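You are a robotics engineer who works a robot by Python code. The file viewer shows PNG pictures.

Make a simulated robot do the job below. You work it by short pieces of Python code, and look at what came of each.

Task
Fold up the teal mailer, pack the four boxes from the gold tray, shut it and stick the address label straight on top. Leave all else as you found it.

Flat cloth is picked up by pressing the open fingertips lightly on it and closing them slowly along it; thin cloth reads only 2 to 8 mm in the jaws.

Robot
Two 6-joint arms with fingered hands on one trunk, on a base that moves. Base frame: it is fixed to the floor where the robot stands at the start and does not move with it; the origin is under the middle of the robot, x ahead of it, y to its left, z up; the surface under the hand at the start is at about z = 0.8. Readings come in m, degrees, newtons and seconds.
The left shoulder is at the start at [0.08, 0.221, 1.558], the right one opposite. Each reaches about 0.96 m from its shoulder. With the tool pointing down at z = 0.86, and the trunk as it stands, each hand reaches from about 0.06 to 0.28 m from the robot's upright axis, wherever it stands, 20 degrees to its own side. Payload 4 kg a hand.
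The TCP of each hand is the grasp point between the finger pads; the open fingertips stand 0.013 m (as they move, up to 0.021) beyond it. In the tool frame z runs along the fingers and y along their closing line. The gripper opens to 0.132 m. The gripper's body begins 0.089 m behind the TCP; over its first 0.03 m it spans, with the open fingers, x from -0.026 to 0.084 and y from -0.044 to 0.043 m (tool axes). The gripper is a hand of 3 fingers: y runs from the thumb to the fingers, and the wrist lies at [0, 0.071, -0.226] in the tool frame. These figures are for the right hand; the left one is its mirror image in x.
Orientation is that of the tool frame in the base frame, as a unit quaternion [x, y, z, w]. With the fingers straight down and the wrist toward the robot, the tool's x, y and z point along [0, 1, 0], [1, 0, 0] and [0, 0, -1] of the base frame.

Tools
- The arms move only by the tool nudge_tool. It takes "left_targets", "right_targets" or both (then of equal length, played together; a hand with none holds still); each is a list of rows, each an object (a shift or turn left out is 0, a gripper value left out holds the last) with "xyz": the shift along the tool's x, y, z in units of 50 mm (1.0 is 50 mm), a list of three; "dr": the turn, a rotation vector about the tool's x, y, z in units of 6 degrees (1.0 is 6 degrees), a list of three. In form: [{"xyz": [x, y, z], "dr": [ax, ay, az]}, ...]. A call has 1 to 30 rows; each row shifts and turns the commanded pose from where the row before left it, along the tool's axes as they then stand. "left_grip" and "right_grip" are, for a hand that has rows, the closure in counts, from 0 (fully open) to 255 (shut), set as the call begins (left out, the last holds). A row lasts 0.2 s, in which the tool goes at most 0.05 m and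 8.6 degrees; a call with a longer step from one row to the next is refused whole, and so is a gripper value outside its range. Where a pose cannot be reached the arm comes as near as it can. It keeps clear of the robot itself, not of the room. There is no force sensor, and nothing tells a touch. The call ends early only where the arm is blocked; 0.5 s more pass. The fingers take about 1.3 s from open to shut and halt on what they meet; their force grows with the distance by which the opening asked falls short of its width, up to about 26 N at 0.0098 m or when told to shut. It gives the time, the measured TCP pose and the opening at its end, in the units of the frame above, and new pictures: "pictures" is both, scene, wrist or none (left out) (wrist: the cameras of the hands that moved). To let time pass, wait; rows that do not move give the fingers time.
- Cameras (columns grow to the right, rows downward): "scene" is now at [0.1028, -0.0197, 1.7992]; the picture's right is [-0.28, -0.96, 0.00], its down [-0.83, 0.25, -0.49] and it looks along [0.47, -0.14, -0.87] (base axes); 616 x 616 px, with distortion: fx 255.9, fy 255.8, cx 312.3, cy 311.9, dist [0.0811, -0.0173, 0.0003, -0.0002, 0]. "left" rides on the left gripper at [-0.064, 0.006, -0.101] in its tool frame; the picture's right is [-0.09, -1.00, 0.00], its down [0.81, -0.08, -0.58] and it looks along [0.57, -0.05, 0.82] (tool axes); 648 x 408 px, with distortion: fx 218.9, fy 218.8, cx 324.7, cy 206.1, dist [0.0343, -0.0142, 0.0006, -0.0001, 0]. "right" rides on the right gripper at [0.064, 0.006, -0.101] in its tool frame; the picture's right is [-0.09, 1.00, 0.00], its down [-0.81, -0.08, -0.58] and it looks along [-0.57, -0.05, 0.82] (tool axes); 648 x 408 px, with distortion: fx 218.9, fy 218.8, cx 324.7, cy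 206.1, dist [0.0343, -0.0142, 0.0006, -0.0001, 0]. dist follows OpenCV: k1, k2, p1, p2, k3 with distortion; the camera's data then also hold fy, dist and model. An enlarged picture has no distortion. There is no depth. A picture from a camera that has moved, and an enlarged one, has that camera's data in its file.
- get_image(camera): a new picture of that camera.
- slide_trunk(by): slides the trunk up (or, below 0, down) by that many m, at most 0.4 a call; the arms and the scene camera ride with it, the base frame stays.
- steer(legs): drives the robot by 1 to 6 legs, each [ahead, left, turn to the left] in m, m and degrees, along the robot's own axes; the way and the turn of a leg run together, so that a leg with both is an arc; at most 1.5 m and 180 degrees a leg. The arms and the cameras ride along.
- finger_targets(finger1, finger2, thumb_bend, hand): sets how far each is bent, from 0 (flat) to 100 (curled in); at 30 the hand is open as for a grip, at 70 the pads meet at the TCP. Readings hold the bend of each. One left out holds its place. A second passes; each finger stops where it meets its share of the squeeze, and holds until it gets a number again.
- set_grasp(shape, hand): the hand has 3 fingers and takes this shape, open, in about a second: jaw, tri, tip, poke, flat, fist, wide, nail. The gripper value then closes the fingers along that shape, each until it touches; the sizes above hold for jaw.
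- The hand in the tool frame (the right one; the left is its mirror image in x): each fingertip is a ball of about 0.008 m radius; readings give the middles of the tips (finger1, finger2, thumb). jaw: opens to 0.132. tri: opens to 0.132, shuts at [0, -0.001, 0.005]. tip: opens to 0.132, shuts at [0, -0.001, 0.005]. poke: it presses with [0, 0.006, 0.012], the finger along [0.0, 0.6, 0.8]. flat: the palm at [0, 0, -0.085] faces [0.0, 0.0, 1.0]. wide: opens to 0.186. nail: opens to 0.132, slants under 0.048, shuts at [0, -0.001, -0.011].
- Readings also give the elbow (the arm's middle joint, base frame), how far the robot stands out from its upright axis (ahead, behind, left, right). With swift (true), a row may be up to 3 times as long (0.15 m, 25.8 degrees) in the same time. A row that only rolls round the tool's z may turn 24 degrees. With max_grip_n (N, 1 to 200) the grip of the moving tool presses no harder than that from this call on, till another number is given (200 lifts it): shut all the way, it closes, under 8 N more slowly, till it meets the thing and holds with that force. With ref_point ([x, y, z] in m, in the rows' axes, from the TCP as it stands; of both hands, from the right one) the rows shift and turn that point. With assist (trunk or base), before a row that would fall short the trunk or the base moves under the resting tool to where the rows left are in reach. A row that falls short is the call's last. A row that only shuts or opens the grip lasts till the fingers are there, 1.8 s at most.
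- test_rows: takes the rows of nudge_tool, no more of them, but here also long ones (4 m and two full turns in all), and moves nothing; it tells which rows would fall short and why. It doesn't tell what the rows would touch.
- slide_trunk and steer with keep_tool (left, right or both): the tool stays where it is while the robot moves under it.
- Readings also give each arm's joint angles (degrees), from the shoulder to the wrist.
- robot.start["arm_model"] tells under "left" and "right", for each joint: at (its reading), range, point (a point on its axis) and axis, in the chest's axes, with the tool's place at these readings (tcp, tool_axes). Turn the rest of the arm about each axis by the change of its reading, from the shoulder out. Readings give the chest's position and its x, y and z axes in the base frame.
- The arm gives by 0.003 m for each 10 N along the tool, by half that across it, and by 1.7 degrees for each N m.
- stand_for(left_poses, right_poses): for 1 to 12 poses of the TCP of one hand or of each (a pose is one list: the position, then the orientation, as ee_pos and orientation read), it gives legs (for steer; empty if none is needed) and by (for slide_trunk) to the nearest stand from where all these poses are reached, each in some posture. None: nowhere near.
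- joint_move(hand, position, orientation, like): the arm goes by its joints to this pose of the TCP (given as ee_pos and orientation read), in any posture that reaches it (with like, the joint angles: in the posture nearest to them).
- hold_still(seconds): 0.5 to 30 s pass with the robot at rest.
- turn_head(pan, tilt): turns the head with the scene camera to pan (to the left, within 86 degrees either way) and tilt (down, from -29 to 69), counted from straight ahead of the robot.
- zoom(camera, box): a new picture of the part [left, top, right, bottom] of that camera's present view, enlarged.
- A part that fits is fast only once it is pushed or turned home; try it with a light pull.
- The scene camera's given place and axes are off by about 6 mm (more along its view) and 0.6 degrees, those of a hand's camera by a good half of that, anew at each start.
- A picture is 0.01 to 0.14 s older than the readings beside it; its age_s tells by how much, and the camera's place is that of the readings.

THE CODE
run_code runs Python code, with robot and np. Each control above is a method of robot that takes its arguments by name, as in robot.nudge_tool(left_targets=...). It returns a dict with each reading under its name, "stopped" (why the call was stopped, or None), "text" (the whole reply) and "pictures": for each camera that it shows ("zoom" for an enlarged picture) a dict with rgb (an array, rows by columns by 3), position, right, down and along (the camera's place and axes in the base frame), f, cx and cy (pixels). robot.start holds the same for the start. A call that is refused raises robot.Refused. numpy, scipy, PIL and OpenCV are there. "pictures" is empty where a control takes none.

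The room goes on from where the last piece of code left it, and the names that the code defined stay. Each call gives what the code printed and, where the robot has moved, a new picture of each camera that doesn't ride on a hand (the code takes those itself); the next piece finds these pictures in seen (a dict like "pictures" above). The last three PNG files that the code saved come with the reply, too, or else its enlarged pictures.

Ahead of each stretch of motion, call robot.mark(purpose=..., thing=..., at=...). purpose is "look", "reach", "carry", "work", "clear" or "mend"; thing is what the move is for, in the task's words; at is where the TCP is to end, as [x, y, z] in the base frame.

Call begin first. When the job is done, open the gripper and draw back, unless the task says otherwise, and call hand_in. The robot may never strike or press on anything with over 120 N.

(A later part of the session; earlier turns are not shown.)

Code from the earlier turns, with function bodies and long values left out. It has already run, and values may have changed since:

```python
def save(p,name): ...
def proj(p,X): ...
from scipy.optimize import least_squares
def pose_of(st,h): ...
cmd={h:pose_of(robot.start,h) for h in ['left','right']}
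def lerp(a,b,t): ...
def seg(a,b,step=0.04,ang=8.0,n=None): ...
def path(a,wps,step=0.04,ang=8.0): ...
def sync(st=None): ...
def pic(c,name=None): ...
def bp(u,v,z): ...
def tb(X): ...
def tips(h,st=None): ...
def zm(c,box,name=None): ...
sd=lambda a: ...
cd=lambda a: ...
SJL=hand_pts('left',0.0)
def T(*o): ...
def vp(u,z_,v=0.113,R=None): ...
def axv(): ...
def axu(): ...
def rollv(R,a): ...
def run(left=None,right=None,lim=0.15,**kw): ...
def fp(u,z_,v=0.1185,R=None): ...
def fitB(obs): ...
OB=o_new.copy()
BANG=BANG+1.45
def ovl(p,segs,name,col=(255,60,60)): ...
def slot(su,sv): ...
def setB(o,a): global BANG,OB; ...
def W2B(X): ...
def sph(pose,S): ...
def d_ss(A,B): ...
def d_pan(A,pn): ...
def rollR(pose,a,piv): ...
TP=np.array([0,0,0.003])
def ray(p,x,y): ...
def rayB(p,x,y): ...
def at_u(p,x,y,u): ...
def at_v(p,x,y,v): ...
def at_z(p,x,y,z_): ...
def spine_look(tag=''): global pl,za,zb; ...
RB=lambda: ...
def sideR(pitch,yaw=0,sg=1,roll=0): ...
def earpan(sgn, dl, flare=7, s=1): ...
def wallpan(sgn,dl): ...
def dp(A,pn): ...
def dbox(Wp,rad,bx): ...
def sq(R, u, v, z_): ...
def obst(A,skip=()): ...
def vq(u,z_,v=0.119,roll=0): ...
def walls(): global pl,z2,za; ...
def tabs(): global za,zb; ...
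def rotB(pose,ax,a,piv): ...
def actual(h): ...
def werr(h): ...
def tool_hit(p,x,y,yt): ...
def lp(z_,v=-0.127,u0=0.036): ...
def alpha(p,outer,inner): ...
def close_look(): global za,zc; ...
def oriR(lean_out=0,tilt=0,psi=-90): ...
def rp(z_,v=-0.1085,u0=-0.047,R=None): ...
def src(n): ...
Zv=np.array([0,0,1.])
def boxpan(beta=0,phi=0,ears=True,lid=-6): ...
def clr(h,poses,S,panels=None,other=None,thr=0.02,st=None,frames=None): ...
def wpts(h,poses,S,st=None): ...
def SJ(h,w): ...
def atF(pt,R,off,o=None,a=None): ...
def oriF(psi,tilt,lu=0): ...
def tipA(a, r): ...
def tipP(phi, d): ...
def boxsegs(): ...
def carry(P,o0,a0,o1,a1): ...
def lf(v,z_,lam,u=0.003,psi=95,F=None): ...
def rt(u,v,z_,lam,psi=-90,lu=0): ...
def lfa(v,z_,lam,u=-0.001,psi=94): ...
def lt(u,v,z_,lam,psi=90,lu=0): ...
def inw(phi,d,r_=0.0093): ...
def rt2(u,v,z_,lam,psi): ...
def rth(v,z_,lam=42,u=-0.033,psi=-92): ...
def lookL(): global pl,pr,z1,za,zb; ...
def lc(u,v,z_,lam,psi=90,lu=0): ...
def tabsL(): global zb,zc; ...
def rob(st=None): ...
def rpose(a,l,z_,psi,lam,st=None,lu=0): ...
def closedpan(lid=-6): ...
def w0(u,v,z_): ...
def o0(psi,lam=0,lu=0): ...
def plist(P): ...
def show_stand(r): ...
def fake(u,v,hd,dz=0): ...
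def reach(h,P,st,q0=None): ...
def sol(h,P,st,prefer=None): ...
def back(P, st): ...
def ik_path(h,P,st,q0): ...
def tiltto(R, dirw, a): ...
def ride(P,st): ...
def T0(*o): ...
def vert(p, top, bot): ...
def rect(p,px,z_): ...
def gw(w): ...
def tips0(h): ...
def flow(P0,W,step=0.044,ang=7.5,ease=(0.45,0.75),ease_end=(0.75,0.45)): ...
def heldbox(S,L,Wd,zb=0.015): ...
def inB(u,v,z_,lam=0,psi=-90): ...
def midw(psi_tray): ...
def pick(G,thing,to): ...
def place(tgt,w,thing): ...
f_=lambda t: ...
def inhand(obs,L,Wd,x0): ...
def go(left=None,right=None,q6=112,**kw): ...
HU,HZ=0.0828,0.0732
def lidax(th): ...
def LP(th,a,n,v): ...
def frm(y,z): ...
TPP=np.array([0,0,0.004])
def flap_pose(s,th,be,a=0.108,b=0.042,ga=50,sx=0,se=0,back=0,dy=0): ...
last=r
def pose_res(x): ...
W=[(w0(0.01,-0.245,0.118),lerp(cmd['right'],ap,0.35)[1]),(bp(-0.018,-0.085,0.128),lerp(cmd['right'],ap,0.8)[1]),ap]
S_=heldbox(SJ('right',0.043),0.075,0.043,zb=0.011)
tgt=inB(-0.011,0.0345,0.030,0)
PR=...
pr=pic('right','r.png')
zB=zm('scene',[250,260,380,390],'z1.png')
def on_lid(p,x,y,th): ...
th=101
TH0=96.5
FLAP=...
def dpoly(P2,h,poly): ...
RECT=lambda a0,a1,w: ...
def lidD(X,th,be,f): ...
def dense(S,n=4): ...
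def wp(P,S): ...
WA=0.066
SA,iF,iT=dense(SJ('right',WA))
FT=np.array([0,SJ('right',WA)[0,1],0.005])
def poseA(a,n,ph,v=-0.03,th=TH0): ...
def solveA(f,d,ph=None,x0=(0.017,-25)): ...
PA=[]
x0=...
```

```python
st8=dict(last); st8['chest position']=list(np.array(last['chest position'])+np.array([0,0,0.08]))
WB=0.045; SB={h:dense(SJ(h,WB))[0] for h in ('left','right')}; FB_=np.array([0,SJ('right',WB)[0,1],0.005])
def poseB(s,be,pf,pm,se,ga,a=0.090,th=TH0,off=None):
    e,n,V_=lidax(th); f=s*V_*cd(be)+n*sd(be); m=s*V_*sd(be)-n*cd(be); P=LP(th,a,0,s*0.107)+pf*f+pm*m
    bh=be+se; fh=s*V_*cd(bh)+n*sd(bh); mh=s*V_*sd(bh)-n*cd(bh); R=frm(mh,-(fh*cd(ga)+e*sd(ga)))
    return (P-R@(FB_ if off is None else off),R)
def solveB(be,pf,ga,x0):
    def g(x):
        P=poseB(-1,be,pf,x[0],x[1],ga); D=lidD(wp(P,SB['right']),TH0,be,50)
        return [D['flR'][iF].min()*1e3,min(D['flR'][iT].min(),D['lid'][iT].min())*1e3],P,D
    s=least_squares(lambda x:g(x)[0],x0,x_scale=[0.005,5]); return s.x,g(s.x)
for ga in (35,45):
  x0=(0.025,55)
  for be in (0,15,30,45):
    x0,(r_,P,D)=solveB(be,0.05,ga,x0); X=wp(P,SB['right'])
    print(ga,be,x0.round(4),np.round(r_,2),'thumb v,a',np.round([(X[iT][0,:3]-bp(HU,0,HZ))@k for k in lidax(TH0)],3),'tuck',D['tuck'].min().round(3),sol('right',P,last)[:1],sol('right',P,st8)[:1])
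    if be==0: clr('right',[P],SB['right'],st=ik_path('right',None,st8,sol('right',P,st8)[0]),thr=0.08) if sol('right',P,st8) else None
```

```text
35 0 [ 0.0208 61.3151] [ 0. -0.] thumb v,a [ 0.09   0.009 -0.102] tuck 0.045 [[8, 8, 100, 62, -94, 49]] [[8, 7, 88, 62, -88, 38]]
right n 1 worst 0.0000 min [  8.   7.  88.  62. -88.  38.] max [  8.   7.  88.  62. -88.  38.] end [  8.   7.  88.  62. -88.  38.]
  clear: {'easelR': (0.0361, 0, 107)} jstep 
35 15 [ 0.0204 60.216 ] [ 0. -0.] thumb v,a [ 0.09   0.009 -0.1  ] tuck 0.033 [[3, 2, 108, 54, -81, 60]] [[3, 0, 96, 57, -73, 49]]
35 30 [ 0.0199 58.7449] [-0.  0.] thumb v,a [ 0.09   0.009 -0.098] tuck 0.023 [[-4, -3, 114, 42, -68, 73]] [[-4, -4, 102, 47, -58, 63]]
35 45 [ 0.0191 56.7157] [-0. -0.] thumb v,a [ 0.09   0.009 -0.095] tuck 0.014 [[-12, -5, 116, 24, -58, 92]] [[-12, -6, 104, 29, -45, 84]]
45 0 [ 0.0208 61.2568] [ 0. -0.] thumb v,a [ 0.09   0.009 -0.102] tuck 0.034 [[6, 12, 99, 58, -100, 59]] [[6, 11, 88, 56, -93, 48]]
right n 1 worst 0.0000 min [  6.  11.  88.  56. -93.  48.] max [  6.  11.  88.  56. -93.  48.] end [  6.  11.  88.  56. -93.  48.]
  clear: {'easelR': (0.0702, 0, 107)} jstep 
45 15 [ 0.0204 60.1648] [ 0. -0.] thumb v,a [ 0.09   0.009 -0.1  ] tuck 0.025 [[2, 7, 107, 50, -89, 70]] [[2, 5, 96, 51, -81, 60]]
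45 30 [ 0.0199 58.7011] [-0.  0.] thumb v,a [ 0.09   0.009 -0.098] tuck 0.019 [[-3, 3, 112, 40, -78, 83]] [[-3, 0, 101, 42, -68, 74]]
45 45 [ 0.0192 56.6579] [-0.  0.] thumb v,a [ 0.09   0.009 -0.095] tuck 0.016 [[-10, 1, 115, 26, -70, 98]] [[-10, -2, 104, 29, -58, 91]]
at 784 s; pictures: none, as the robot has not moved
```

```python
def seqB(s,th=TH0):
    P=[]; x0=(0.021,61)
    for be,ga in ((0,45),(7,45),(15,45),(24,46),(33,47),(42,48)):
        x0,_=solveB(be,0.05,ga,x0); P.append(poseB(s,be,0.05,x0[0],x0[1],ga))
    return P
def pinchB(s,th,be=94,ga=52,se=-2): return poseB(s,be,0.041,0,se,ga,a=0.096,th=th,off=TPP)
def stq(h,P,st): return ik_path(h,None,st,sol(h,P,st)[0])
for h,s in (('right',-1),('left',1)):
    F_=seqB(s); P=F_+path(F_[-1],[pinchB(s,TH0)],step=0.012)+[pinchB(s,t_) for t_ in np.linspace(TH0,46,13)[1:]]
    Q=clr(h,P,SJ(h,0.04),st=stq(h,P[0],st8),thr=0.05); print(Q[[0,5,8,12,16,18,20]].round())
    print([round(lidD(wp(p,SB[h]),TH0,60,50)['tuck'].min(),3) for p in P[:9]], lidD(wp(pinchB(s,TH0),dense(SJ(h,0.003))[0]),TH0,94,50)['tuck'].min().round(3))
PA=[]; x0=(0.025,-25)
for f,d,ph in ((0,0.054,None),(8,0.053,None),(17,0.052,None),(27,0.051,None),(38,0.05,None),(49,0.049,None),(60,0.048,None),(71,0.047,16),(82,0.047,16),(91,0.047,16),(98,0.047,16)):
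    P,x0,a,n,r_=solveA(f,d,ph,x0); PA.append(P)
    if f==0: print(x0,a,n)
Q=clr('right',PA,SJ('right',WA),st=stq('right',PA[0],st8),thr=0.05); print(Q.round())
HL=lt(-0.03,0.114,0.081,18,96); print(sol('left',HL,st8)[:1])
```

```text
right n 21 worst 0.0000 min [-16. -21.  85.  32. -93. -38.] max [  6.  11. 110. 128. -24.  90.] end [-16. -20.  85. 128. -29. -38.]
  clear: {} jstep [ 4.  3.  5. 17.  7. 19.]
[[  6.  11.  88.  56. -93.  48.]
 [ -8.  -0. 103.  32. -63.  90.]
 [ -9.  -1. 107.  36. -72.  88.]
 [-11. -13. 109.  41. -50.  71.]
 [-14. -20. 102.  67. -28.  34.]
 [-15. -21.  95.  97. -24.  -2.]
 [-16. -20.  85. 128. -29. -38.]]
[np.float64(0.034), np.float64(0.029), np.float64(0.025), np.float64(0.019), np.float64(0.014), np.float64(0.012), np.float64(0.018), np.float64(0.016), np.float64(0.016)] 0.016
left n 21 worst 0.0000 min [-13. -21.  85.  33. -95. -34.] max [  7.  11. 110. 123. -27.  88.] end [-13. -20.  85. 123. -32. -34.]
  clear: {} jstep [ 4.  3.  5. 15.  7. 17.]
[[  7.  11.  87.  56. -95.  47.]
 [ -7.  -0. 103.  33. -64.  88.]
 [ -7.  -1. 107.  37. -73.  87.]
 [ -9. -13. 110.  42. -52.  69.]
 [-11. -21. 102.  68. -31.  32.]
 [-12. -21.  95.  96. -27.  -1.]
 [-13. -20.  85. 123. -32. -34.]]
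[np.float64(0.034), np.float64(0.029), np.float64(0.025), np.float64(0.019), np.float64(0.014), np.float64(0.012), np.float64(0.018), np.float64(0.016), np.float64(0.016)] 0.016
[  0.0271 -25.7116] 0.204 -0.02711259940813419
right n 11 worst 0.0000 min [-37.  -7.  88. -52. -96.  25.] max [-26.  11. 104.  -8. -41.  66.] end [-37.  -7.  88. -52. -41.  66.]
  clear: {} jstep [ 2.  4.  5. 11. 10. 10.]
[[-26.  11. 101.  -8. -96.  25.]
 [-28.   7. 103. -11. -89.  26.]
 [-29.   4. 104. -15. -81.  28.]
 [-31.   0. 104. -19. -71.  32.]
 [-33.  -3. 102. -26. -61.  38.]
 [-34.  -5.  98. -35. -52.  46.]
 [-35.  -6.  94. -45. -44.  56.]
 [-36.  -6.  92. -48. -43.  59.]
 [-37.  -7.  91. -50. -42.  62.]
 [-37.  -7.  89. -51. -42.  64.]
 [-37.  -7.  88. -52. -41.  66.]]
[[5, 2, 88, 58, -90, 91]]
at 784 s; pictures: none, as the robot has not moved
```

```python
r=robot.slide_trunk(by=0.08); last=r; sync(); print(r['chest position'],tb(cmd['right'][0]).round(3))
e_,n_,V_=lidax(TH0)
def offl(P,da=0,dn=0): return (P[0]+da*e_+dn*n_,P[1])
preA=offl(PA[0],0.026,0.042)
PR=flow(cmd['right'],[(bp(-0.005,0.005,0.19),lerp(cmd['right'],preA,0.4)[1]),preA],step=0.04,ang=7.5)
preL=lc(-0.03,0.114,0.098,18,96)
PL=flow(cmd['left'],[lc(-0.06,0.18,0.17,16,98,-12),preL],step=0.024,ang=5)
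print(len(PR),len(PL))
SRa=SJ('right',WA)
clr('right',PR,SRa,closedpan(lid=-1.5),other=wpts('left',PL,SJ('left',0.02)),thr=0.04); clr('left',PL,SJL,closedpan(lid=-1.5),thr=0.04)
robot.mark(purpose='reach',thing='teal mailer lid (tuck flap)',at=list(map(float,PA[0][0])))
r=go(left=PL,right=PR,left_grip=255,right_grip=gw(WA),max_grip_n=200,lim=0.35)
print('L',tips('left').round(4),last['left_fingertips']); print('R',tips('right').round(4),werr('right'))
pr=pic('right'); pl=pic('left'); ovl(pl,boxsegs(),'o3.png')
def lidsegs(th,be=0,f=0):
    P=lambda a,n,v:tuple(tb(LP(th,a,n,v)))
    S=[[P(0,0,0.107),P(0.15,0,0.107),P(0.15,0,-0.107),P(0,0,-0.107)],[P(0.15,0,0.102),P(0.15+0.0655*cd(f),0.0655*sd(f),0.102),P(0.15+0.0655*cd(f),0.0655*sd(f),-0.102),P(0.15,0,-0.102)]]
    for s in (1,-1): S.append([P(a,b*sd(be),s*(0.107+b*cd(be))) for a,b in FLAP])
    return S
ovl(pr,lidsegs(TH0),'o2.png'); z1=zm('scene',[240,250,390,400]); ovl(z1,lidsegs(TH0)+boxsegs()[:2],'o1.png')
```

```text
[0.1422, 0.2752, 1.4855] [-0.011  0.035  0.111]
16 13
right n 16 worst 0.0000 min [ -32.    8.   85.   -9. -108.   26.] max [-24.  13. 111.  35. -83. 112.] end [ -29.    8.  111.   -9. -103.   26.]
  clear: {'lid': (0.0112, 15, 0)} jstep [1. 1. 3. 4. 4. 8.]
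left n 13 worst 0.0000 min [   5.  -13.   91.   58. -114.   86.] max [ 35.   2. 133.  63. -91.  93.] end [  5.   2.  91.  58. -91.  93.]
  clear: {'fw': (0.0356, 12, 9), 'outer+1': (0.01, 12, 9), 'inner+1': (0.0124, 12, 9)} jstep [3. 2. 5. 1. 3. 1.]
left [0.6355 0.1988 0.9009] err [-0.2  1.4  0. ] 0.2deg w 0.0 bend [73.0, 73.0, 72.0] q [5.0, 1.7, 0.0, 91.8, 57.9, -90.9, 93.3]
right [0.6693 0.0252 1.0717] err [-0.1 -0.6  0.5] 0.3deg w 0.0649 bend [50.0, 50.0, 49.0] q [-29.2, 7.1, 0.0, 112.3, -9.0, -103.7, 26.0]
t 789.6 stopped None
L [[-0.0192  0.1185  0.0975]
 [-0.0431  0.1147  0.0967]
 [-0.0308  0.1164  0.0994]] [[-0.0118, 0.0021, 0.0029], [0.0123, 0.0012, 0.004], [-0.0001, 0.0007, 0.0014]]
R [[ 0.0936 -0.0184  0.304 ]
 [ 0.0933 -0.0425  0.3027]
 [ 0.0482 -0.0309  0.2342]] (array([ 0.1, -0.5,  0.5]), array([-0.17,  0.22,  0.06]))
at 790 s; pictures: scene, o3.png, o2.png, o1.png
```

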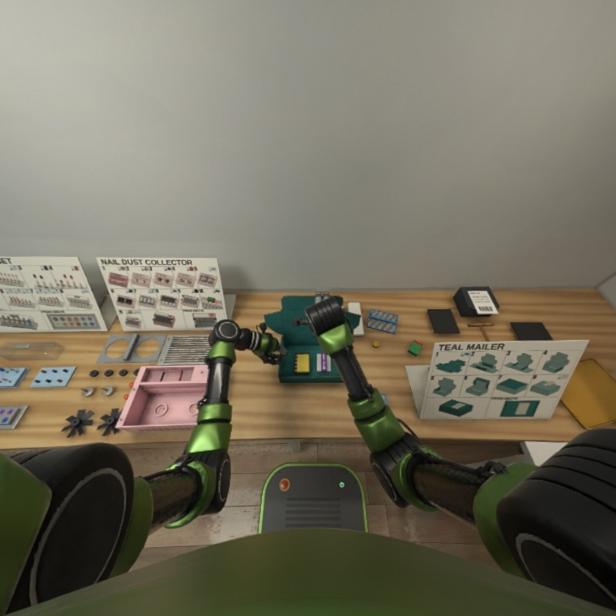

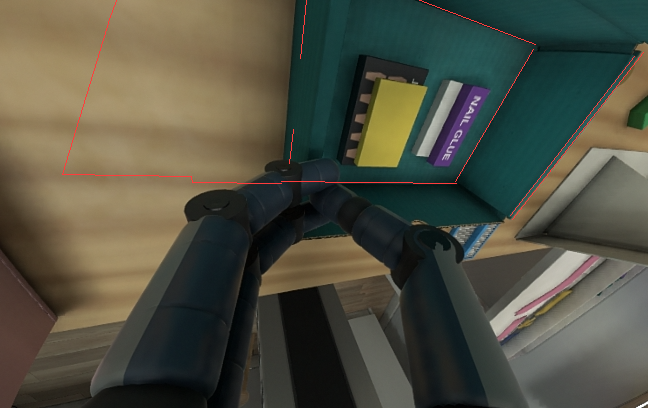

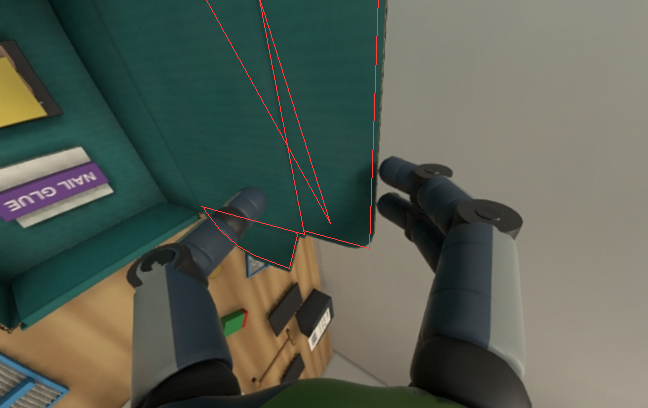

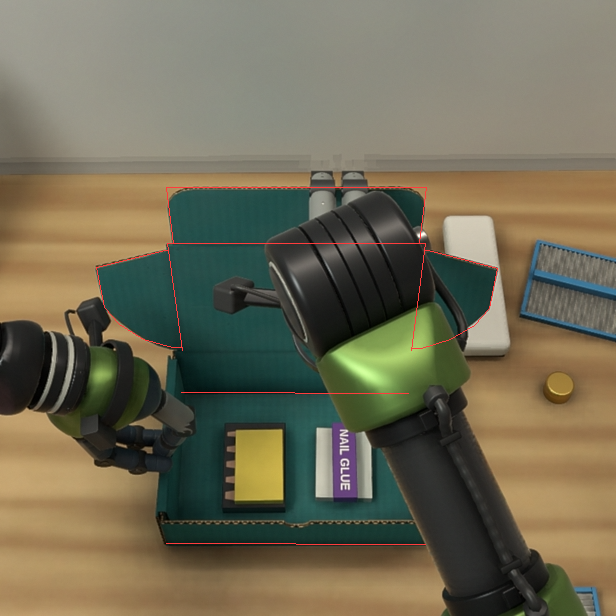

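```python
PL=[lc(-0.03,0.1125,0.090,18,94),lc(-0.03,0.112,0.084,18,93),lc(-0.03,0.112,0.080,18,93)]
PR=[offl(PA[0],0.027,0.026),offl(PA[0],0.025,0.010),offl(PA[0],0.016,0.004),offl(PA[0],0.005,0.002),offl(PA[0],0.0,0.0)]+PA[1:6]
robot.mark(purpose='work',thing='teal mailer lid (crease the tuck flap)',at=list(map(float,PA[-1][0])))
r=go(left=PL,right=PR)
print('L',tips('left').round(4),werr('left')); print('R',tips('right').round(4),werr('right'),last['right_fingertips'])
pr=pic('right'); ovl(pr,lidsegs(TH0,0,49),'o2.png'); z1=zm('scene',[240,250,390,400]); ovl(z1,lidsegs(TH0,0,49)+boxsegs()[:2],'o1.png')
```

```text
left [0.6358 0.1949 0.8863] err [ 0.8 -0.6  3.4] 0.2deg w 0.0 bend [73.0, 74.0, 73.0] q [4.8, 3.3, 0.0, 87.3, 58.0, -91.8, 89.4]
right [0.6773 0.0223 1.0349] err [-3.3  1.3  2.9] 0.8deg w 0.0636 bend [50.0, 50.0, 52.0] q [-34.3, -5.1, 0.0, 99.6, -33.8, -53.1, 44.7]
t 792.1 stopped None
L [[-0.0166  0.1136  0.0825]
 [-0.0405  0.1114  0.0828]
 [-0.029   0.1129  0.0848]] (array([ 1. , -0.3,  3.4]), array([-0.07, -0.14,  0.05]))
R [[ 0.0801 -0.018   0.2769]
 [ 0.08   -0.0422  0.2773]
 [ 0.082  -0.031   0.196 ]] (array([-3.6, -0.1,  2.9]), array([-0.02,  0.75,  0.05])) [[0.0121, 0.0419, 0.005], [-0.0121, 0.0423, 0.0049], [-0.0009, -0.0391, 0.0042]]
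at 792 s; pictures: scene, o2.png, o1.png
```

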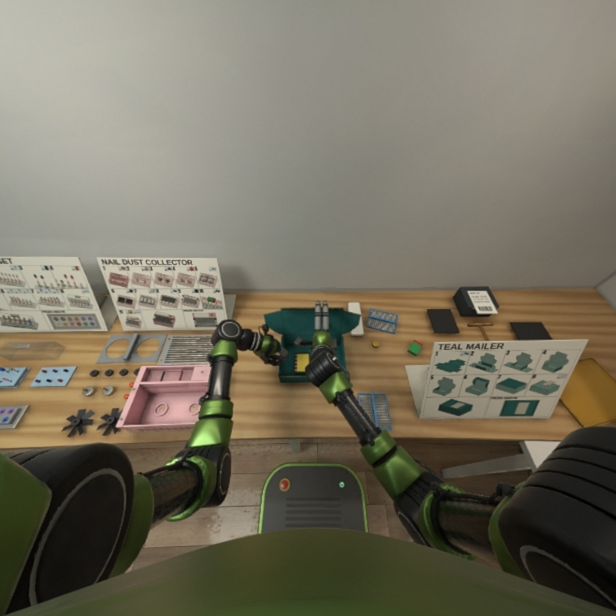

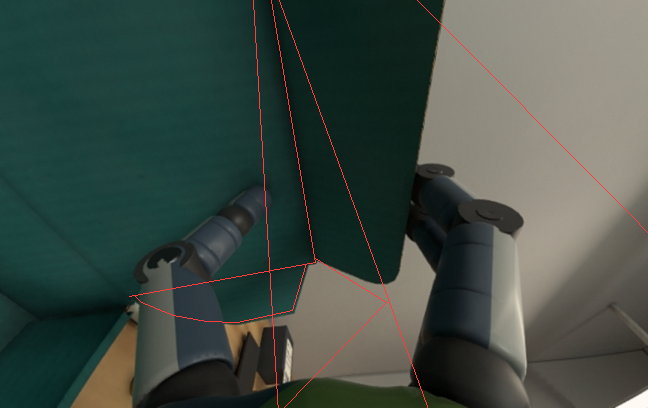

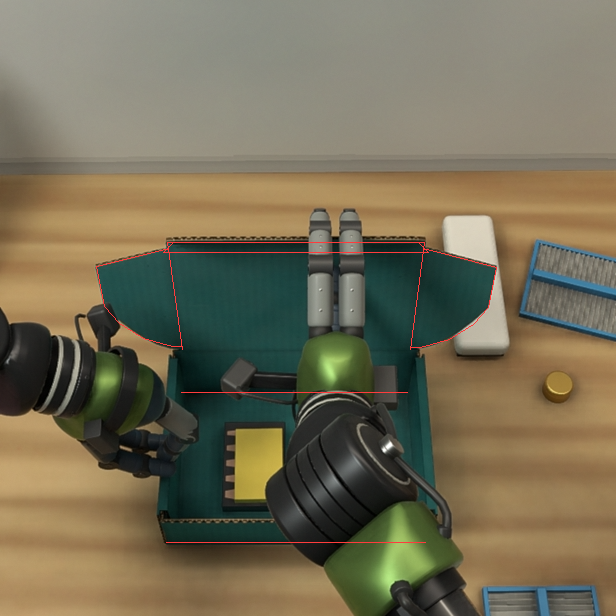

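```python
PA2=[]; x0=(0.021,14)
for f,d,ph in ((60,0.048,None),(71,0.047,None),(82,0.046,None),(92,0.046,25),(100,0.046,25)):
    P,x0,a,n,r_=solveA(f,d,ph,x0); PA2.append(P); print(f,np.round(x0,4),round(a,4),round(n,4))
Q=clr('right',PA2,SJ('right',WA),{k:v for k,v in closedpan().items() if k in('fw','rwi')},other=wpts('left',[actual('left')],SJL),thr=0.05)
r=go(right=PA2)
print('R',tips('right').round(4),werr('right'),last['right_fingertips'])
pr=pic('right'); ovl(pr,lidsegs(TH0,0,100),'o2.png'); z1=zm('scene',[240,250,390,400]); ovl(z1,lidsegs(TH0,0,100)+boxsegs()[:2],'o1.png')
```

```text
60 [ 0.0201 15.6112] 0.1914 0.0315
71 [ 0.0174 20.8634] 0.1818 0.0388
82 [ 0.0144 24.4224] 0.1706 0.0436
92 [ 0.0101 25.    ] 0.1584 0.0463
100 [ 0.0092 25.    ] 0.1511 0.0469
right n 5 worst 0.0000 min [-36.  -5.  79. -74. -44.  56.] max [-35.  -4.  93. -45. -35.  86.] end [-36.  -4.  79. -74. -35.  86.]
  clear: {'other': (0.0254, 4, 33), 'fw': (0.037, 4, 35), 'rwi': (0.0483, 4, 35)} jstep [ 1.  1.  5. 12.  5. 12.]
left [0.6359 0.1949 0.8863] err [ 0.9 -0.6  3.4] 0.2deg w 0.0 bend [73.0, 74.0, 73.0] q [4.8, 3.3, 0.0, 87.4, 58.0, -91.8, 89.5]
right [0.6618 0.0295 0.9898] err [-1.9  1.3  1.8] 0.5deg w 0.0568 bend [52.0, 52.0, 53.0] q [-36.9, -5.1, 0.0, 80.7, -72.9, -35.6, 84.8]
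t 793.8 stopped None
R [[ 0.0519 -0.018   0.2268]
 [ 0.0526 -0.0414  0.2275]
 [ 0.0732 -0.0291  0.1572]] (array([-2.2,  0.5,  1.8]), array([0.06, 0.27, 0.37])) [[0.0116, 0.0375, 0.0045], [-0.0118, 0.038, 0.0053], [0.0003, -0.0353, 0.0029]]
at 794 s; pictures: scene, o2.png, o1.png
```

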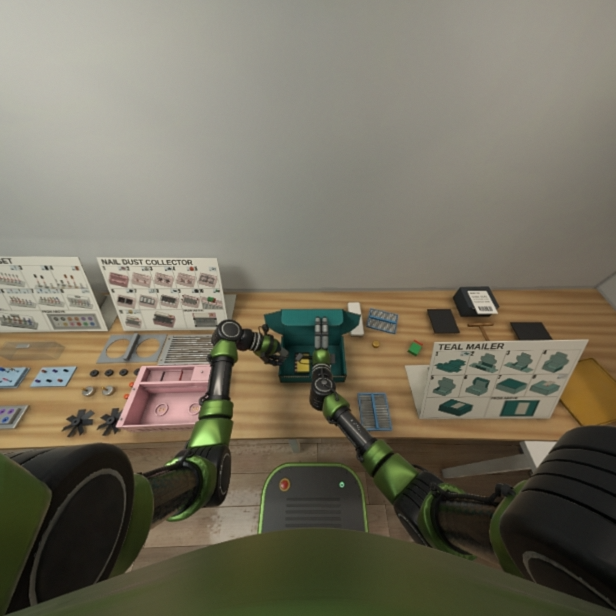

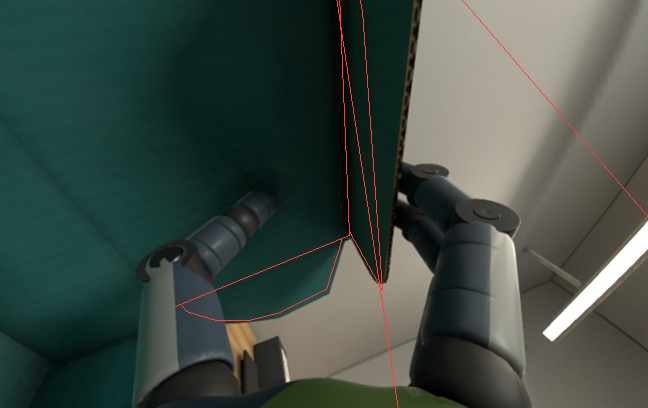

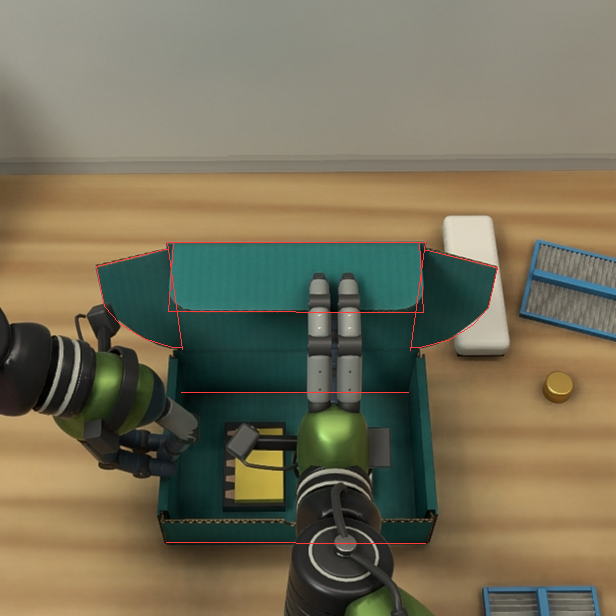

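```python
rel=[poseA(0.166,0.052,22),poseA(0.183,0.056,17),poseA(0.198,0.062,12),poseA(0.206,0.078,6),poseA(0.205,0.100,2)]
PL1=[cmd['left']]*2+[lc(-0.03,0.1125,0.088,18,93),lc(-0.03,0.118,0.102,18,93),lc(-0.032,0.130,0.118,18,92)]
FK={'right':seqB(-1),'left':seqB(1)}; SG={'right':-1,'left':1}
def preB(h,dl=0.024,dn=0.004,bk=0.0):
    P=FK[h][0]; return (P[0]+SG[h]*dl*V_+dn*n_-bk*P[1][:,2],P[1])
PR2=flow(rel[-1],[(LP(TH0,0.15,0.10,-0.115),lerp(rel[-1],preB('right'),0.6)[1]),preB('right',0.026,0.016,0.02)],step=0.035,ang=7.5)
PL2=flow(PL1[-1],[(LP(TH0,0.085,0.075,0.155),lerp(PL1[-1],preB('left'),0.55)[1]),preB('left',0.026,0.016,0.02)],step=0.016,ang=4.5)
print(len(PR2),len(PL2))
def lidclr(h,P,S,th=TH0,be=0,f=50):
    Sd=dense(S)[0]; D=[lidD(wp(p,Sd),th,be,f) for p in P]; print('  lid:',{k:(round(min(d[k].min() for d in D),4),int(np.argmin([d[k].min() for d in D]))) for k in D[0]})
pan={k:v for k,v in closedpan().items() if k not in('lid','flapL','flapR')}
Q=clr('right',rel+PR2,SJ('right',0.057),pan,thr=0.04); lidclr('right',rel[2:]+PR2,SJ('right',0.05))
Q=clr('left',PL1+PL2,SJ('left',0.045),pan,thr=0.04); lidclr('left',PL1+PL2,SJ('left',0.045))
for h in FK: lidclr(h,[preB(h,0.026,0.016,0.02),preB(h),preB(h,0.012,0.002)],SJ(h,WB))
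```

```text
14 13
right n 19 worst 0.0000 min [-42. -15.  86. -63. -99.  41.] max [ 10.   8. 125.  57. -38.  75.] end [ 10.   8.  94.  57. -99.  49.]
  clear: {} jstep [ 5.  4.  8. 13.  9. 13.]
  lid: {'lid': (np.float64(0.0371), 0), 'tuck': (np.float64(0.0011), 0), 'flL': (np.float64(0.1354), 0), 'flR': (np.float64(0.0055), 15)}
left n 18 worst 0.0000 min [   5.    4.   85.   57. -102.   48.] max [ 11.   8.  97.  58. -91.  92.] end [  11.    8.   93.   57. -100.   48.]
  clear: {'fw': (0.0368, 0, 9), 'outer+1': (0.0132, 1, 9), 'inner+1': (0.0212, 1, 9)} jstep [2. 1. 2. 0. 4. 5.]
  lid: {'lid': (np.float64(0.0377), 17), 'tuck': (np.float64(0.053), 17), 'flL': (np.float64(0.0054), 17), 'flR': (np.float64(0.2019), 0)}
  lid: {'lid': (np.float64(0.0041), 2), 'tuck': (np.float64(0.0394), 2), 'flL': (np.float64(0.2093), 2), 'flR': (np.float64(0.002), 2)}
  lid: {'lid': (np.float64(0.0041), 2), 'tuck': (np.float64(0.0394), 2), 'flL': (np.float64(0.002), 2), 'flR': (np.float64(0.2093), 2)}
at 794 s; pictures: none, as the robot has not moved
```

```python
PR2=flow(rel[-1],[(LP(TH0,0.15,0.105,-0.12),lerp(rel[-1],preB('right'),0.6)[1]),preB('right',0.03,0.016,0.015)],step=0.035,ang=7.5,ease=(0.8,))
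PL2=flow(PL1[-1],[(LP(TH0,0.085,0.075,0.158),lerp(PL1[-1],preB('left'),0.55)[1]),preB('left',0.03,0.016,0.015)],step=0.016,ang=4.5,ease=(0.8,))
robot.mark(purpose='clear',thing='teal mailer lid (tuck flap)',at=list(map(float,rel[-1][0])))
go(left=PL1,right=rel,show=False)
robot.mark(purpose='reach',thing='teal mailer lid (side flaps)',at=list(map(float,FK['right'][0][0])))
r=go(left=PL2,right=PR2,left_grip=gw(WB),right_grip=gw(WB),lim=0.3)
print(werr('left'),werr('right'))
def look3(th,be,f):
    global pr,pl,z1
    pr=pic('right'); ovl(pr,lidsegs(th,be,f),'o2.png'); pl=pic('left'); ovl(pl,lidsegs(th,be,f),'o3.png'); z1=zm('scene',[240,255,390,405]); ovl(z1,lidsegs(th,be,f)+boxsegs()[:2],'o1.png')
look3(TH0,0,50)
```

```text
left [0.7492 0.2046 0.98  ] err [-1.2 -0.6  0.8] 0.3deg w 0.0451 bend [57.0, 57.0, 56.0] q [11.9, 7.7, 0.0, 93.9, 57.3, -100.2, 47.4]
right [ 0.6198 -0.1028  0.9798] err [-0.4 -0.8  0.6] 0.2deg w 0.045 bend [56.0, 57.0, 56.0] q [10.9, 7.0, 0.0, 94.9, 57.2, -99.4, 48.6]
t 799.2 stopped None
(array([-0.8, -1. ,  0.8]), array([-0.06, -0.14,  0.25])) (array([-0.1, -0.9,  0.6]), array([-0.05,  0.17, -0.11]))
at 799 s; pictures: scene, o2.png, o3.png, o1.png
```

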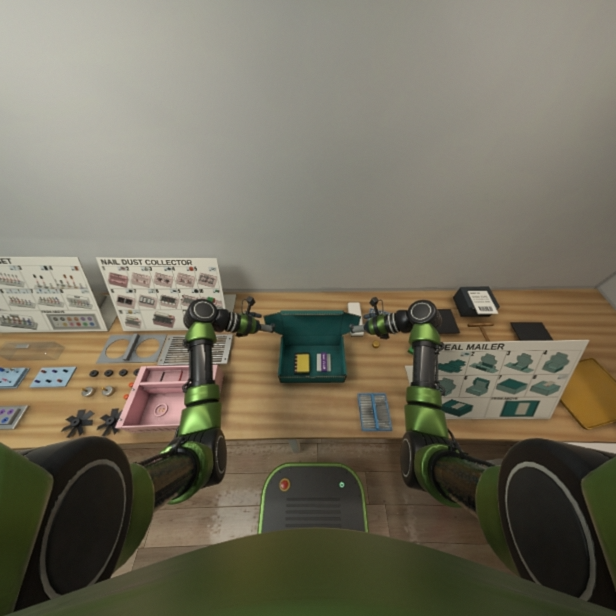

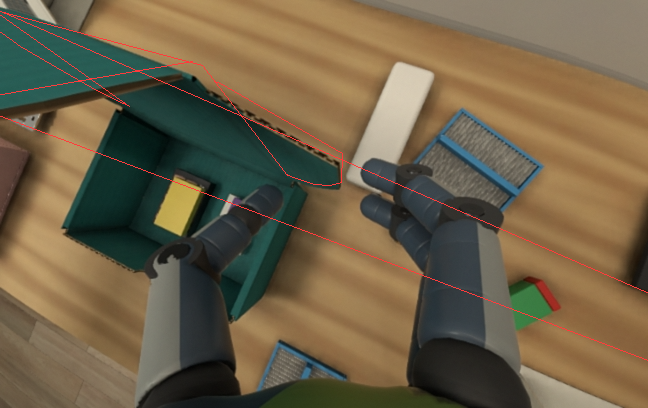

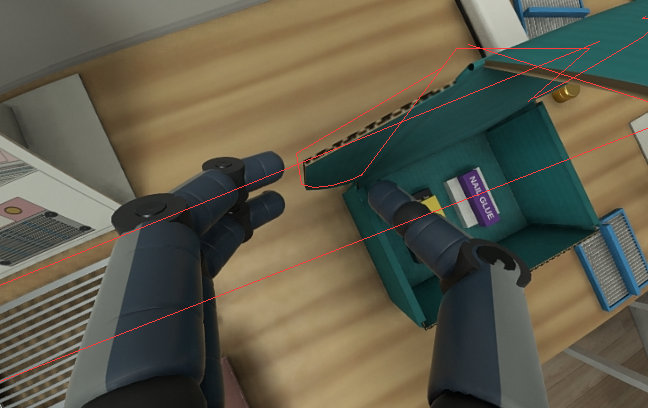

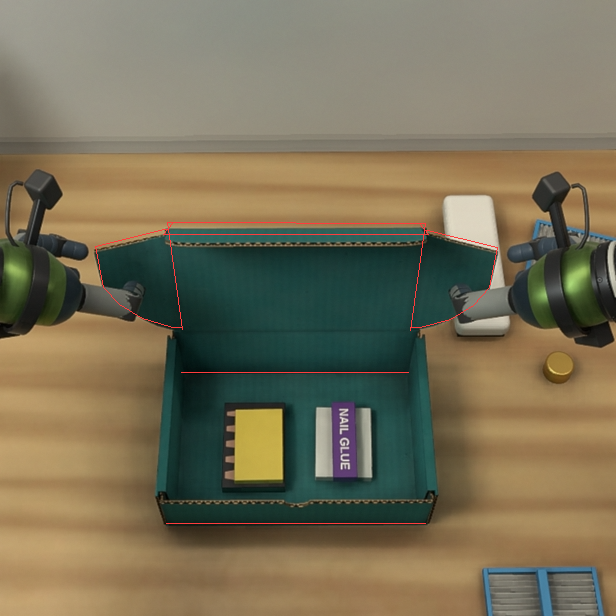

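```python
TH0=94.8; e_,n_,V_=lidax(TH0)
def poseB(s,be,pf,pm,se,ga,a=0.090,th=None,off=None):
    th=TH0 if th is None else th
    e,n,V_=lidax(th); f=s*V_*cd(be)+n*sd(be); m=s*V_*sd(be)-n*cd(be); P=LP(th,a,0,s*0.107)+pf*f+pm*m
    bh=be+se; fh=s*V_*cd(bh)+n*sd(bh); mh=s*V_*sd(bh)-n*cd(bh); R=frm(mh,-(fh*cd(ga)+e*sd(ga)))
    return (P-R@(FB_ if off is None else off),R)
FK={'right':seqB(-1),'left':seqB(1)}
PP={h:[preB(h,0.026,0.008,0.004),preB(h,0.019,0.002),preB(h,0.009,0.0005)]+FK[h] for h in FK}
for h in FK: lidclr(h,PP[h][:3],SJ(h,WB),th=TH0)
robot.mark(purpose='work',thing='teal mailer lid (fold the side flaps in)',at=list(map(float,pinchB(-1,TH0)[0])))
r=go(left=PP['left'],right=PP['right'])
print(werr('left'),werr('right'),last['left_fingertips'],last['right_fingertips'])
look3(TH0,42,51)
```

```text
lid: {'lid': (np.float64(0.0014), 2), 'tuck': (np.float64(0.0374), 2), 'flL': (np.float64(0.206), 2), 'flR': (np.float64(0.0005), 2)}
  lid: {'lid': (np.float64(0.0014), 2), 'tuck': (np.float64(0.0374), 2), 'flL': (np.float64(0.0005), 2), 'flR': (np.float64(0.206), 2)}
left [0.7349 0.1677 0.9681] err [-0.3  0.2  0. ] 0.4deg w 0.0454 bend [57.0, 56.0, 56.0] q [-7.0, -2.1, 0.0, 105.1, 33.0, -62.1, 86.6]
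right [ 0.6363 -0.063   0.9694] err [-0.5  1.9  1.3] 0.1deg w 0.0457 bend [56.0, 56.0, 56.0] q [-8.6, -2.3, 0.0, 105.4, 31.6, -61.2, 88.9]
t 802.4 stopped None
(array([-0.4,  0. ,  0. ]), array([ 0.19, -0.35, -0.17])) (array([-1.2,  1.6,  1.3]), array([-0.1 ,  0.01,  0.03])) [[-0.0124, 0.0301, 0.0046], [0.012, 0.0311, 0.0048], [-0.0005, -0.0313, 0.0041]] [[0.012, 0.0312, 0.0056], [-0.0116, 0.0298, 0.0048], [0.0002, -0.0323, 0.0041]]
at 802 s; pictures: scene, o2.png, o3.png, o1.png
```

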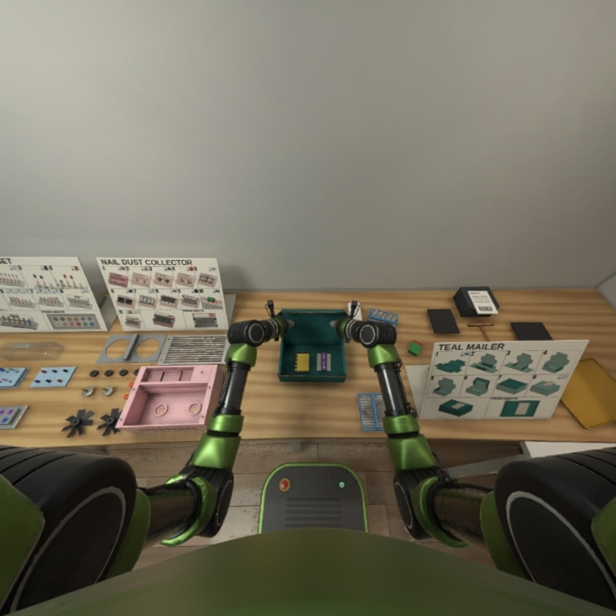

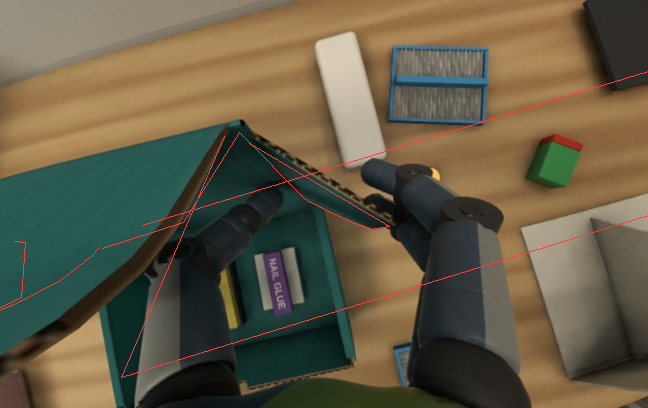

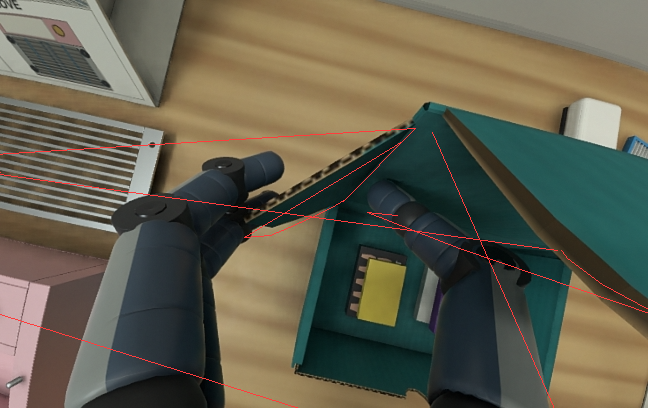

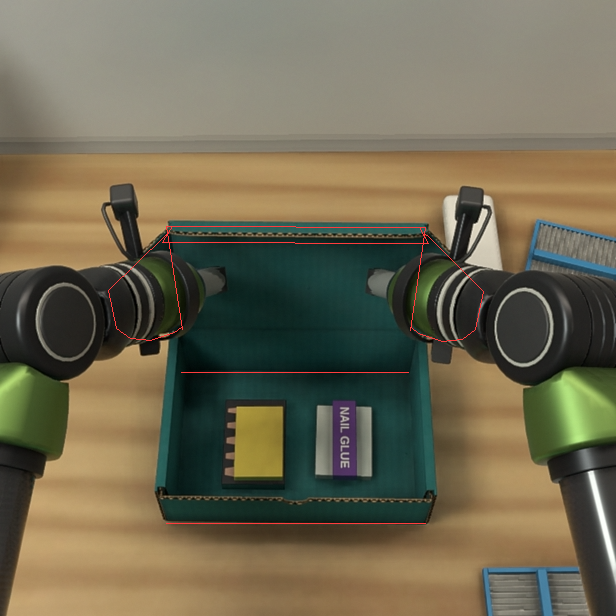

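```python
setB(OB+0.0018*axu(),BANG-0.4); TH0=95.8; e_,n_,V_=lidax(TH0)
PP={h:path(cmd[h],[pinchB(SG[h],TH0)],step=0.010) for h in SG}
n=max(len(p) for p in PP.values()); PP={h:seg(cmd[h],pinchB(SG[h],TH0),n=n) for h in SG}
r=go(left=PP['left'],right=PP['right'],show=False)
r=go(left=[cmd['left']],right=[cmd['right']],left_grip=255,right_grip=255,max_grip_n=200)
print(werr('left'),werr('right'),last['left_fingertips'],last['right_fingertips'])
look3(TH0,94,51)
```

```text
left [0.7074 0.1553 0.9766] err [0.3 0.3 0.4] 0.4deg w 0.0102 bend [70.0, 61.0, 76.0] q [-7.2, -1.4, 0.0, 107.4, 36.8, -72.3, 85.6]
right [ 0.6244 -0.0349  0.9768] err [-0.2  1.2  0.6] 0.2deg w 0.0111 bend [65.0, 60.0, 76.0] q [-9.0, -1.5, 0.0, 107.8, 35.1, -71.0, 88.7]
t 806.6 stopped None
(array([0.1, 0.4, 0.4]), array([ 0.18, -0.35, -0.02])) (array([-0.7,  1. ,  0.6]), array([-0.14, -0.02, -0.13])) [[-0.0115, 0.0088, 0.0047], [0.012, 0.0237, 0.0042], [-0.0002, -0.0012, -0.0004]] [[0.0119, 0.0179, 0.0046], [-0.0119, 0.0245, 0.0042], [-0.0004, 0.0074, -0.0034]]
at 807 s; pictures: scene, o2.png, o3.png, o1.png
```

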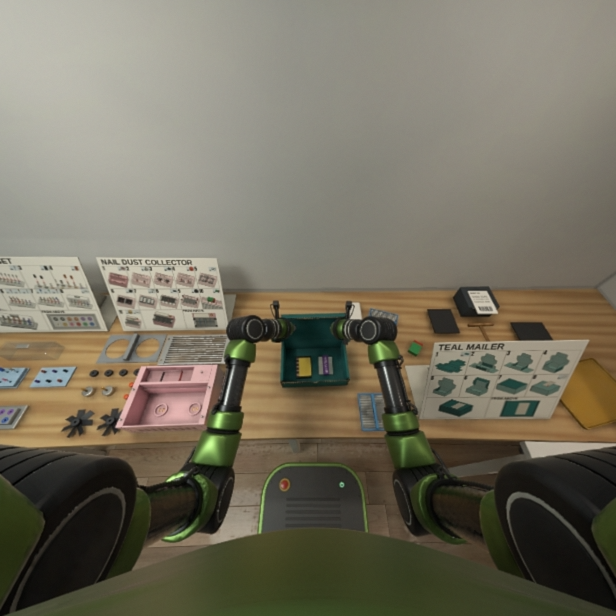

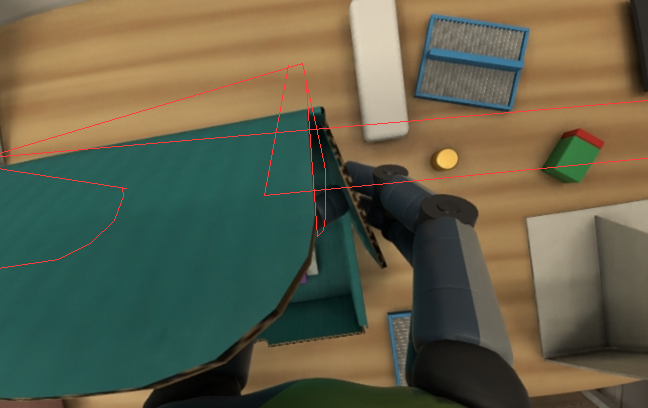

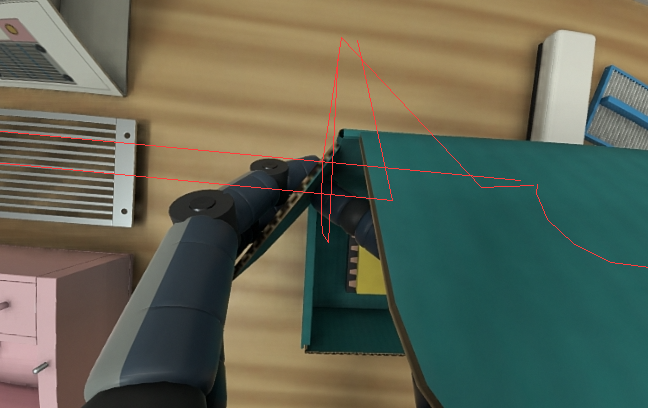

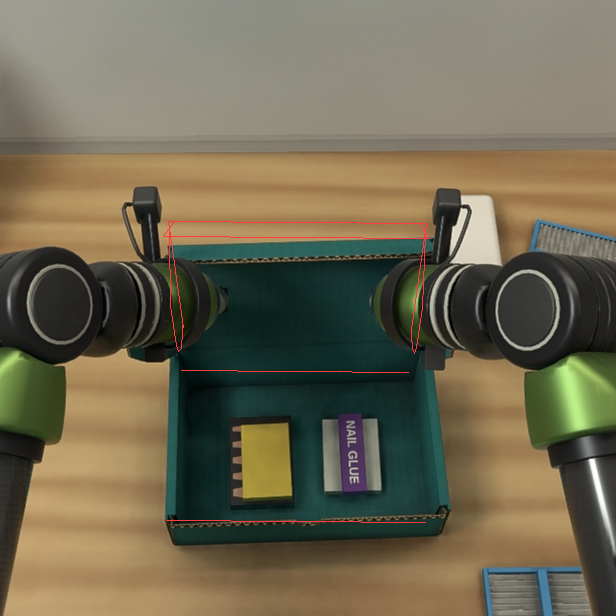

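```python
z1=zm('scene',[250,280,380,410],'z1.png'); save(pr,'r.png'); save(pl,'l.png')
```

```text
at 807 s; pictures: z1.png, r.png, l.png
```

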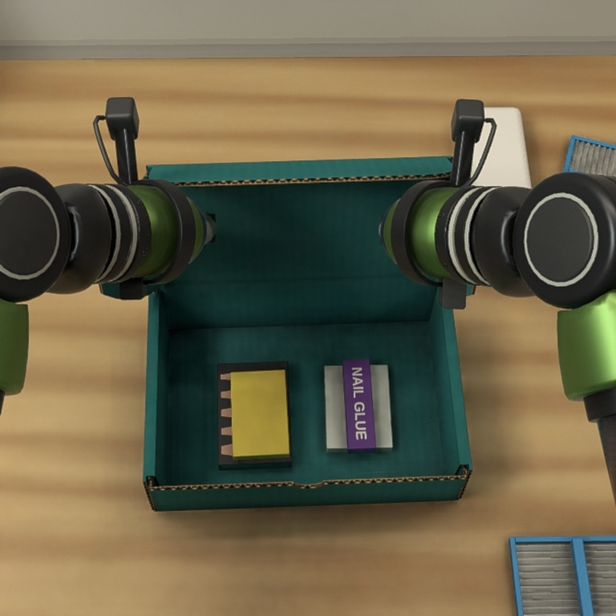

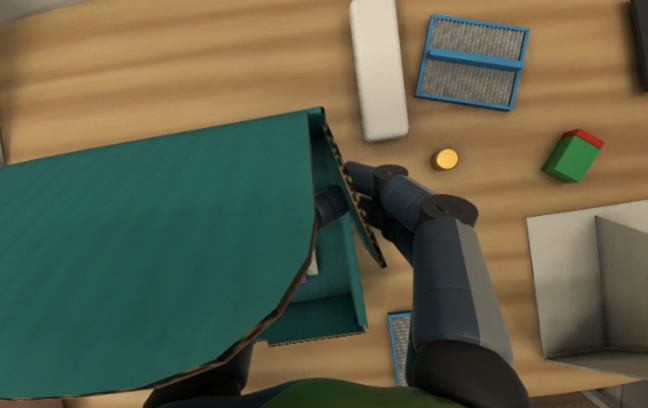

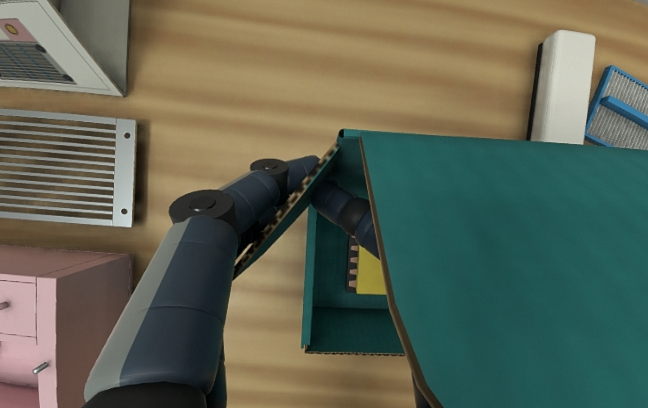

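```python
o,a,res=fitB([(z1,153,510,-0.0775,0.1175,0.0),(z1,461,500,-0.0775,-0.1185,0.0),(z1,168,329,0.075,0.110,0.0025),(z1,431,321,0.075,-0.110,0.0025)]); print(tb(np.r_[o,0.8]),a-BANG,res)
setB(o,a)
def lidco(X,th): return np.round([(np.array(X)-bp(HU,0,HZ))@k for k in lidax(th)],4)
print(T((z1,147,166),(pl,342,129)),T((z1,452,157),(pr,323,107)))
def fitlid(obs,x0):
    def g(x):
        out=[]
        for p_,px_,kind in obs:
            if kind[0]=='c': X=LP(x[0],0.150,0,kind[1]*0.108)
            else:
                s,a_,b_=kind[1:]; be=x[1] if s>0 else x[2]; X=LP(x[0],a_,b_*sd(be),s*(0.107+b_*cd(be)))
            out+=list(proj(p_,X)[0]-np.array(px_))
        return out
    s=least_squares(g,x0); return s.x.round(1),np.round(s.fun)
xl,res=fitlid([(z1,(147,166),('c',1)),(pl,(342,129),('c',1)),(z1,(452,157),('c',-1)),(pr,(323,107),('c',-1)),(pr,(385,266),('f',-1,0.119,0.064)),(z1,(103,292),('f',1,0.064,0.0645)),(z1,(474,292),('f',-1,0.064,0.0645))],[95,58,68]); print(xl,res)
for h in ('left','right'):
    P,R=pose_of(last,h); print(h,[lidco(P+R@np.array(t),xl[0]).tolist() for t in last[h+'_fingertips']],'TCP',lidco(P,xl[0]))
look3(xl[0],xl[1],51)
```

```text
[-0.0151 -0.0072  0.    ] 2.4704735790589503 [[-0.2  2.3]
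 [-1.7 -1.6]
 [ 1.6  1.4]
 [ 0.3 -2.1]]
(array([0.0905, 0.1076, 0.2266]), 0.0) (array([ 0.0923, -0.1089,  0.2241]), 0.0006)
[93.3 50.8 72.6] [  0.   2.  -3.   0.  -1.   2.  -4.   3.  -5. -12.  -1.   2.   0.   4.]
left [[0.1055, 0.0069, 0.1174], [0.0922, 0.0261, 0.1326], [0.1029, 0.0191, 0.1075]] TCP [0.1025 0.0191 0.1087]
right [[0.1053, 0.0179, -0.1174], [0.0918, 0.038, -0.1224], [0.1047, 0.0317, -0.1057]] TCP [ 0.1021  0.0288 -0.0986]
at 807 s; pictures: o2.png, o3.png, o1.png
```

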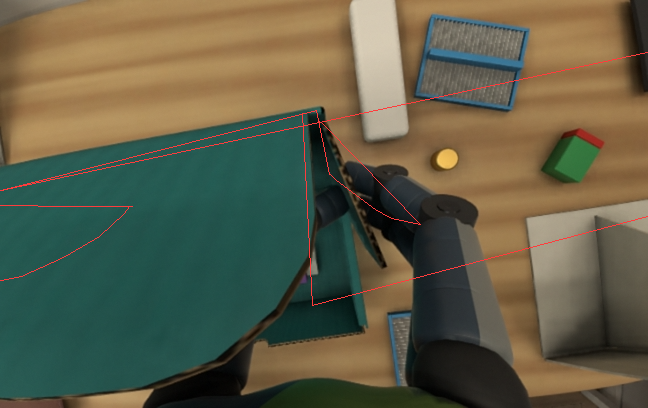

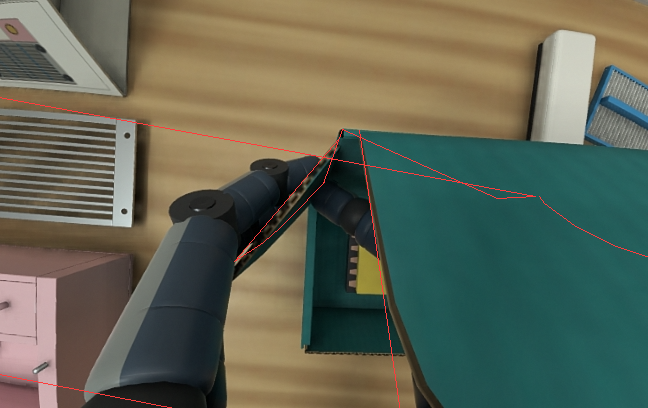

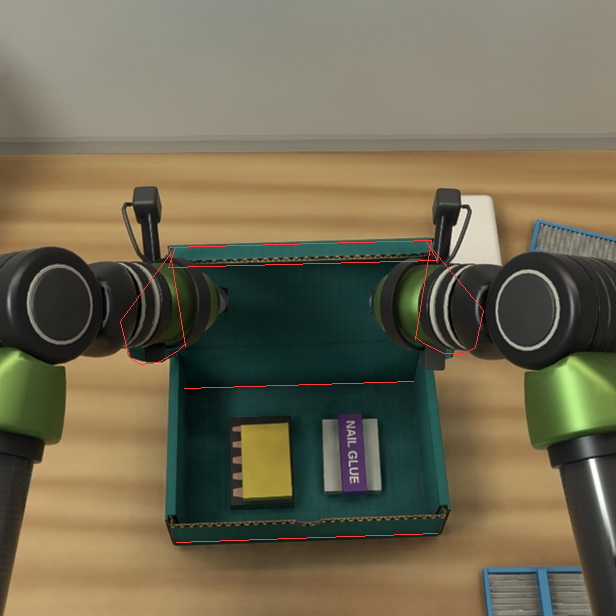

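```python
print(TPP,FB_,TP)
print({k:v for k,v in last.items() if k not in('pictures','text')})
look3(93.3,60,51)
```

```text
[0.    0.    0.004] [0.     0.0307 0.005 ] [0.    0.    0.003]
{'stopped': None, 'time': 806.6, 'left_ee_pos': [0.7074, 0.1553, 0.9766], 'left_orientation': [0.179, 0.943, -0.049, 0.276], 'left_grip_width': 0.0102, 'left_shape': 'jaw', 'left_bend': [70.0, 61.0, 76.0], 'left_fingertips': [[-0.0115, 0.0088, 0.0047], [0.012, 0.0237, 0.0042], [-0.0002, -0.0012, -0.0004]], 'left_joint angles': [-7.2, -1.4, 0.0, 107.4, 36.8, -72.3, 85.6], 'left_elbow': [0.3241, 0.4368, 1.1108], 'right_ee_pos': [0.6244, -0.0349, 0.9768], 'right_orientation': [0.937, -0.211, 0.27, 0.064], 'right_grip_width': 0.0111, 'right_shape': 'jaw', 'right_bend': [65.0, 60.0, 76.0], 'right_fingertips': [[0.0119, 0.0179, 0.0046], [-0.0119, 0.0245, 0.0042], [-0.0004, 0.0074, -0.0034]], 'right_joint angles': [-9.0, -1.5, 0.0, 107.8, 35.1, -71.0, 88.7], 'right_elbow': [0.1533, 0.0354, 1.1092], "left joints allow a turn about the tool's z of": [80.0, -60.0], "right joints allow a turn about the tool's z of": [60.0, -80.0], 'trunk travel left (down, up)': [-0.738, 0.102], 'robot x, y, heading': [0.1385, 0.2782, -22.7], 'stands out': [0.595, 0.29, 0.301, 0.303], 'chest position': [0.1419, 0.2747, 1.4865], 'chest axes': [[0.9221, -0.3869, -0.0019], [0.3869, 0.9221, 0.0], [0.0018, -0.0007, 1.0]], 'head pan, tilt': [0.1, 55.1]}
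at 807 s; pictures: o2.png, o3.png, o1.png
```

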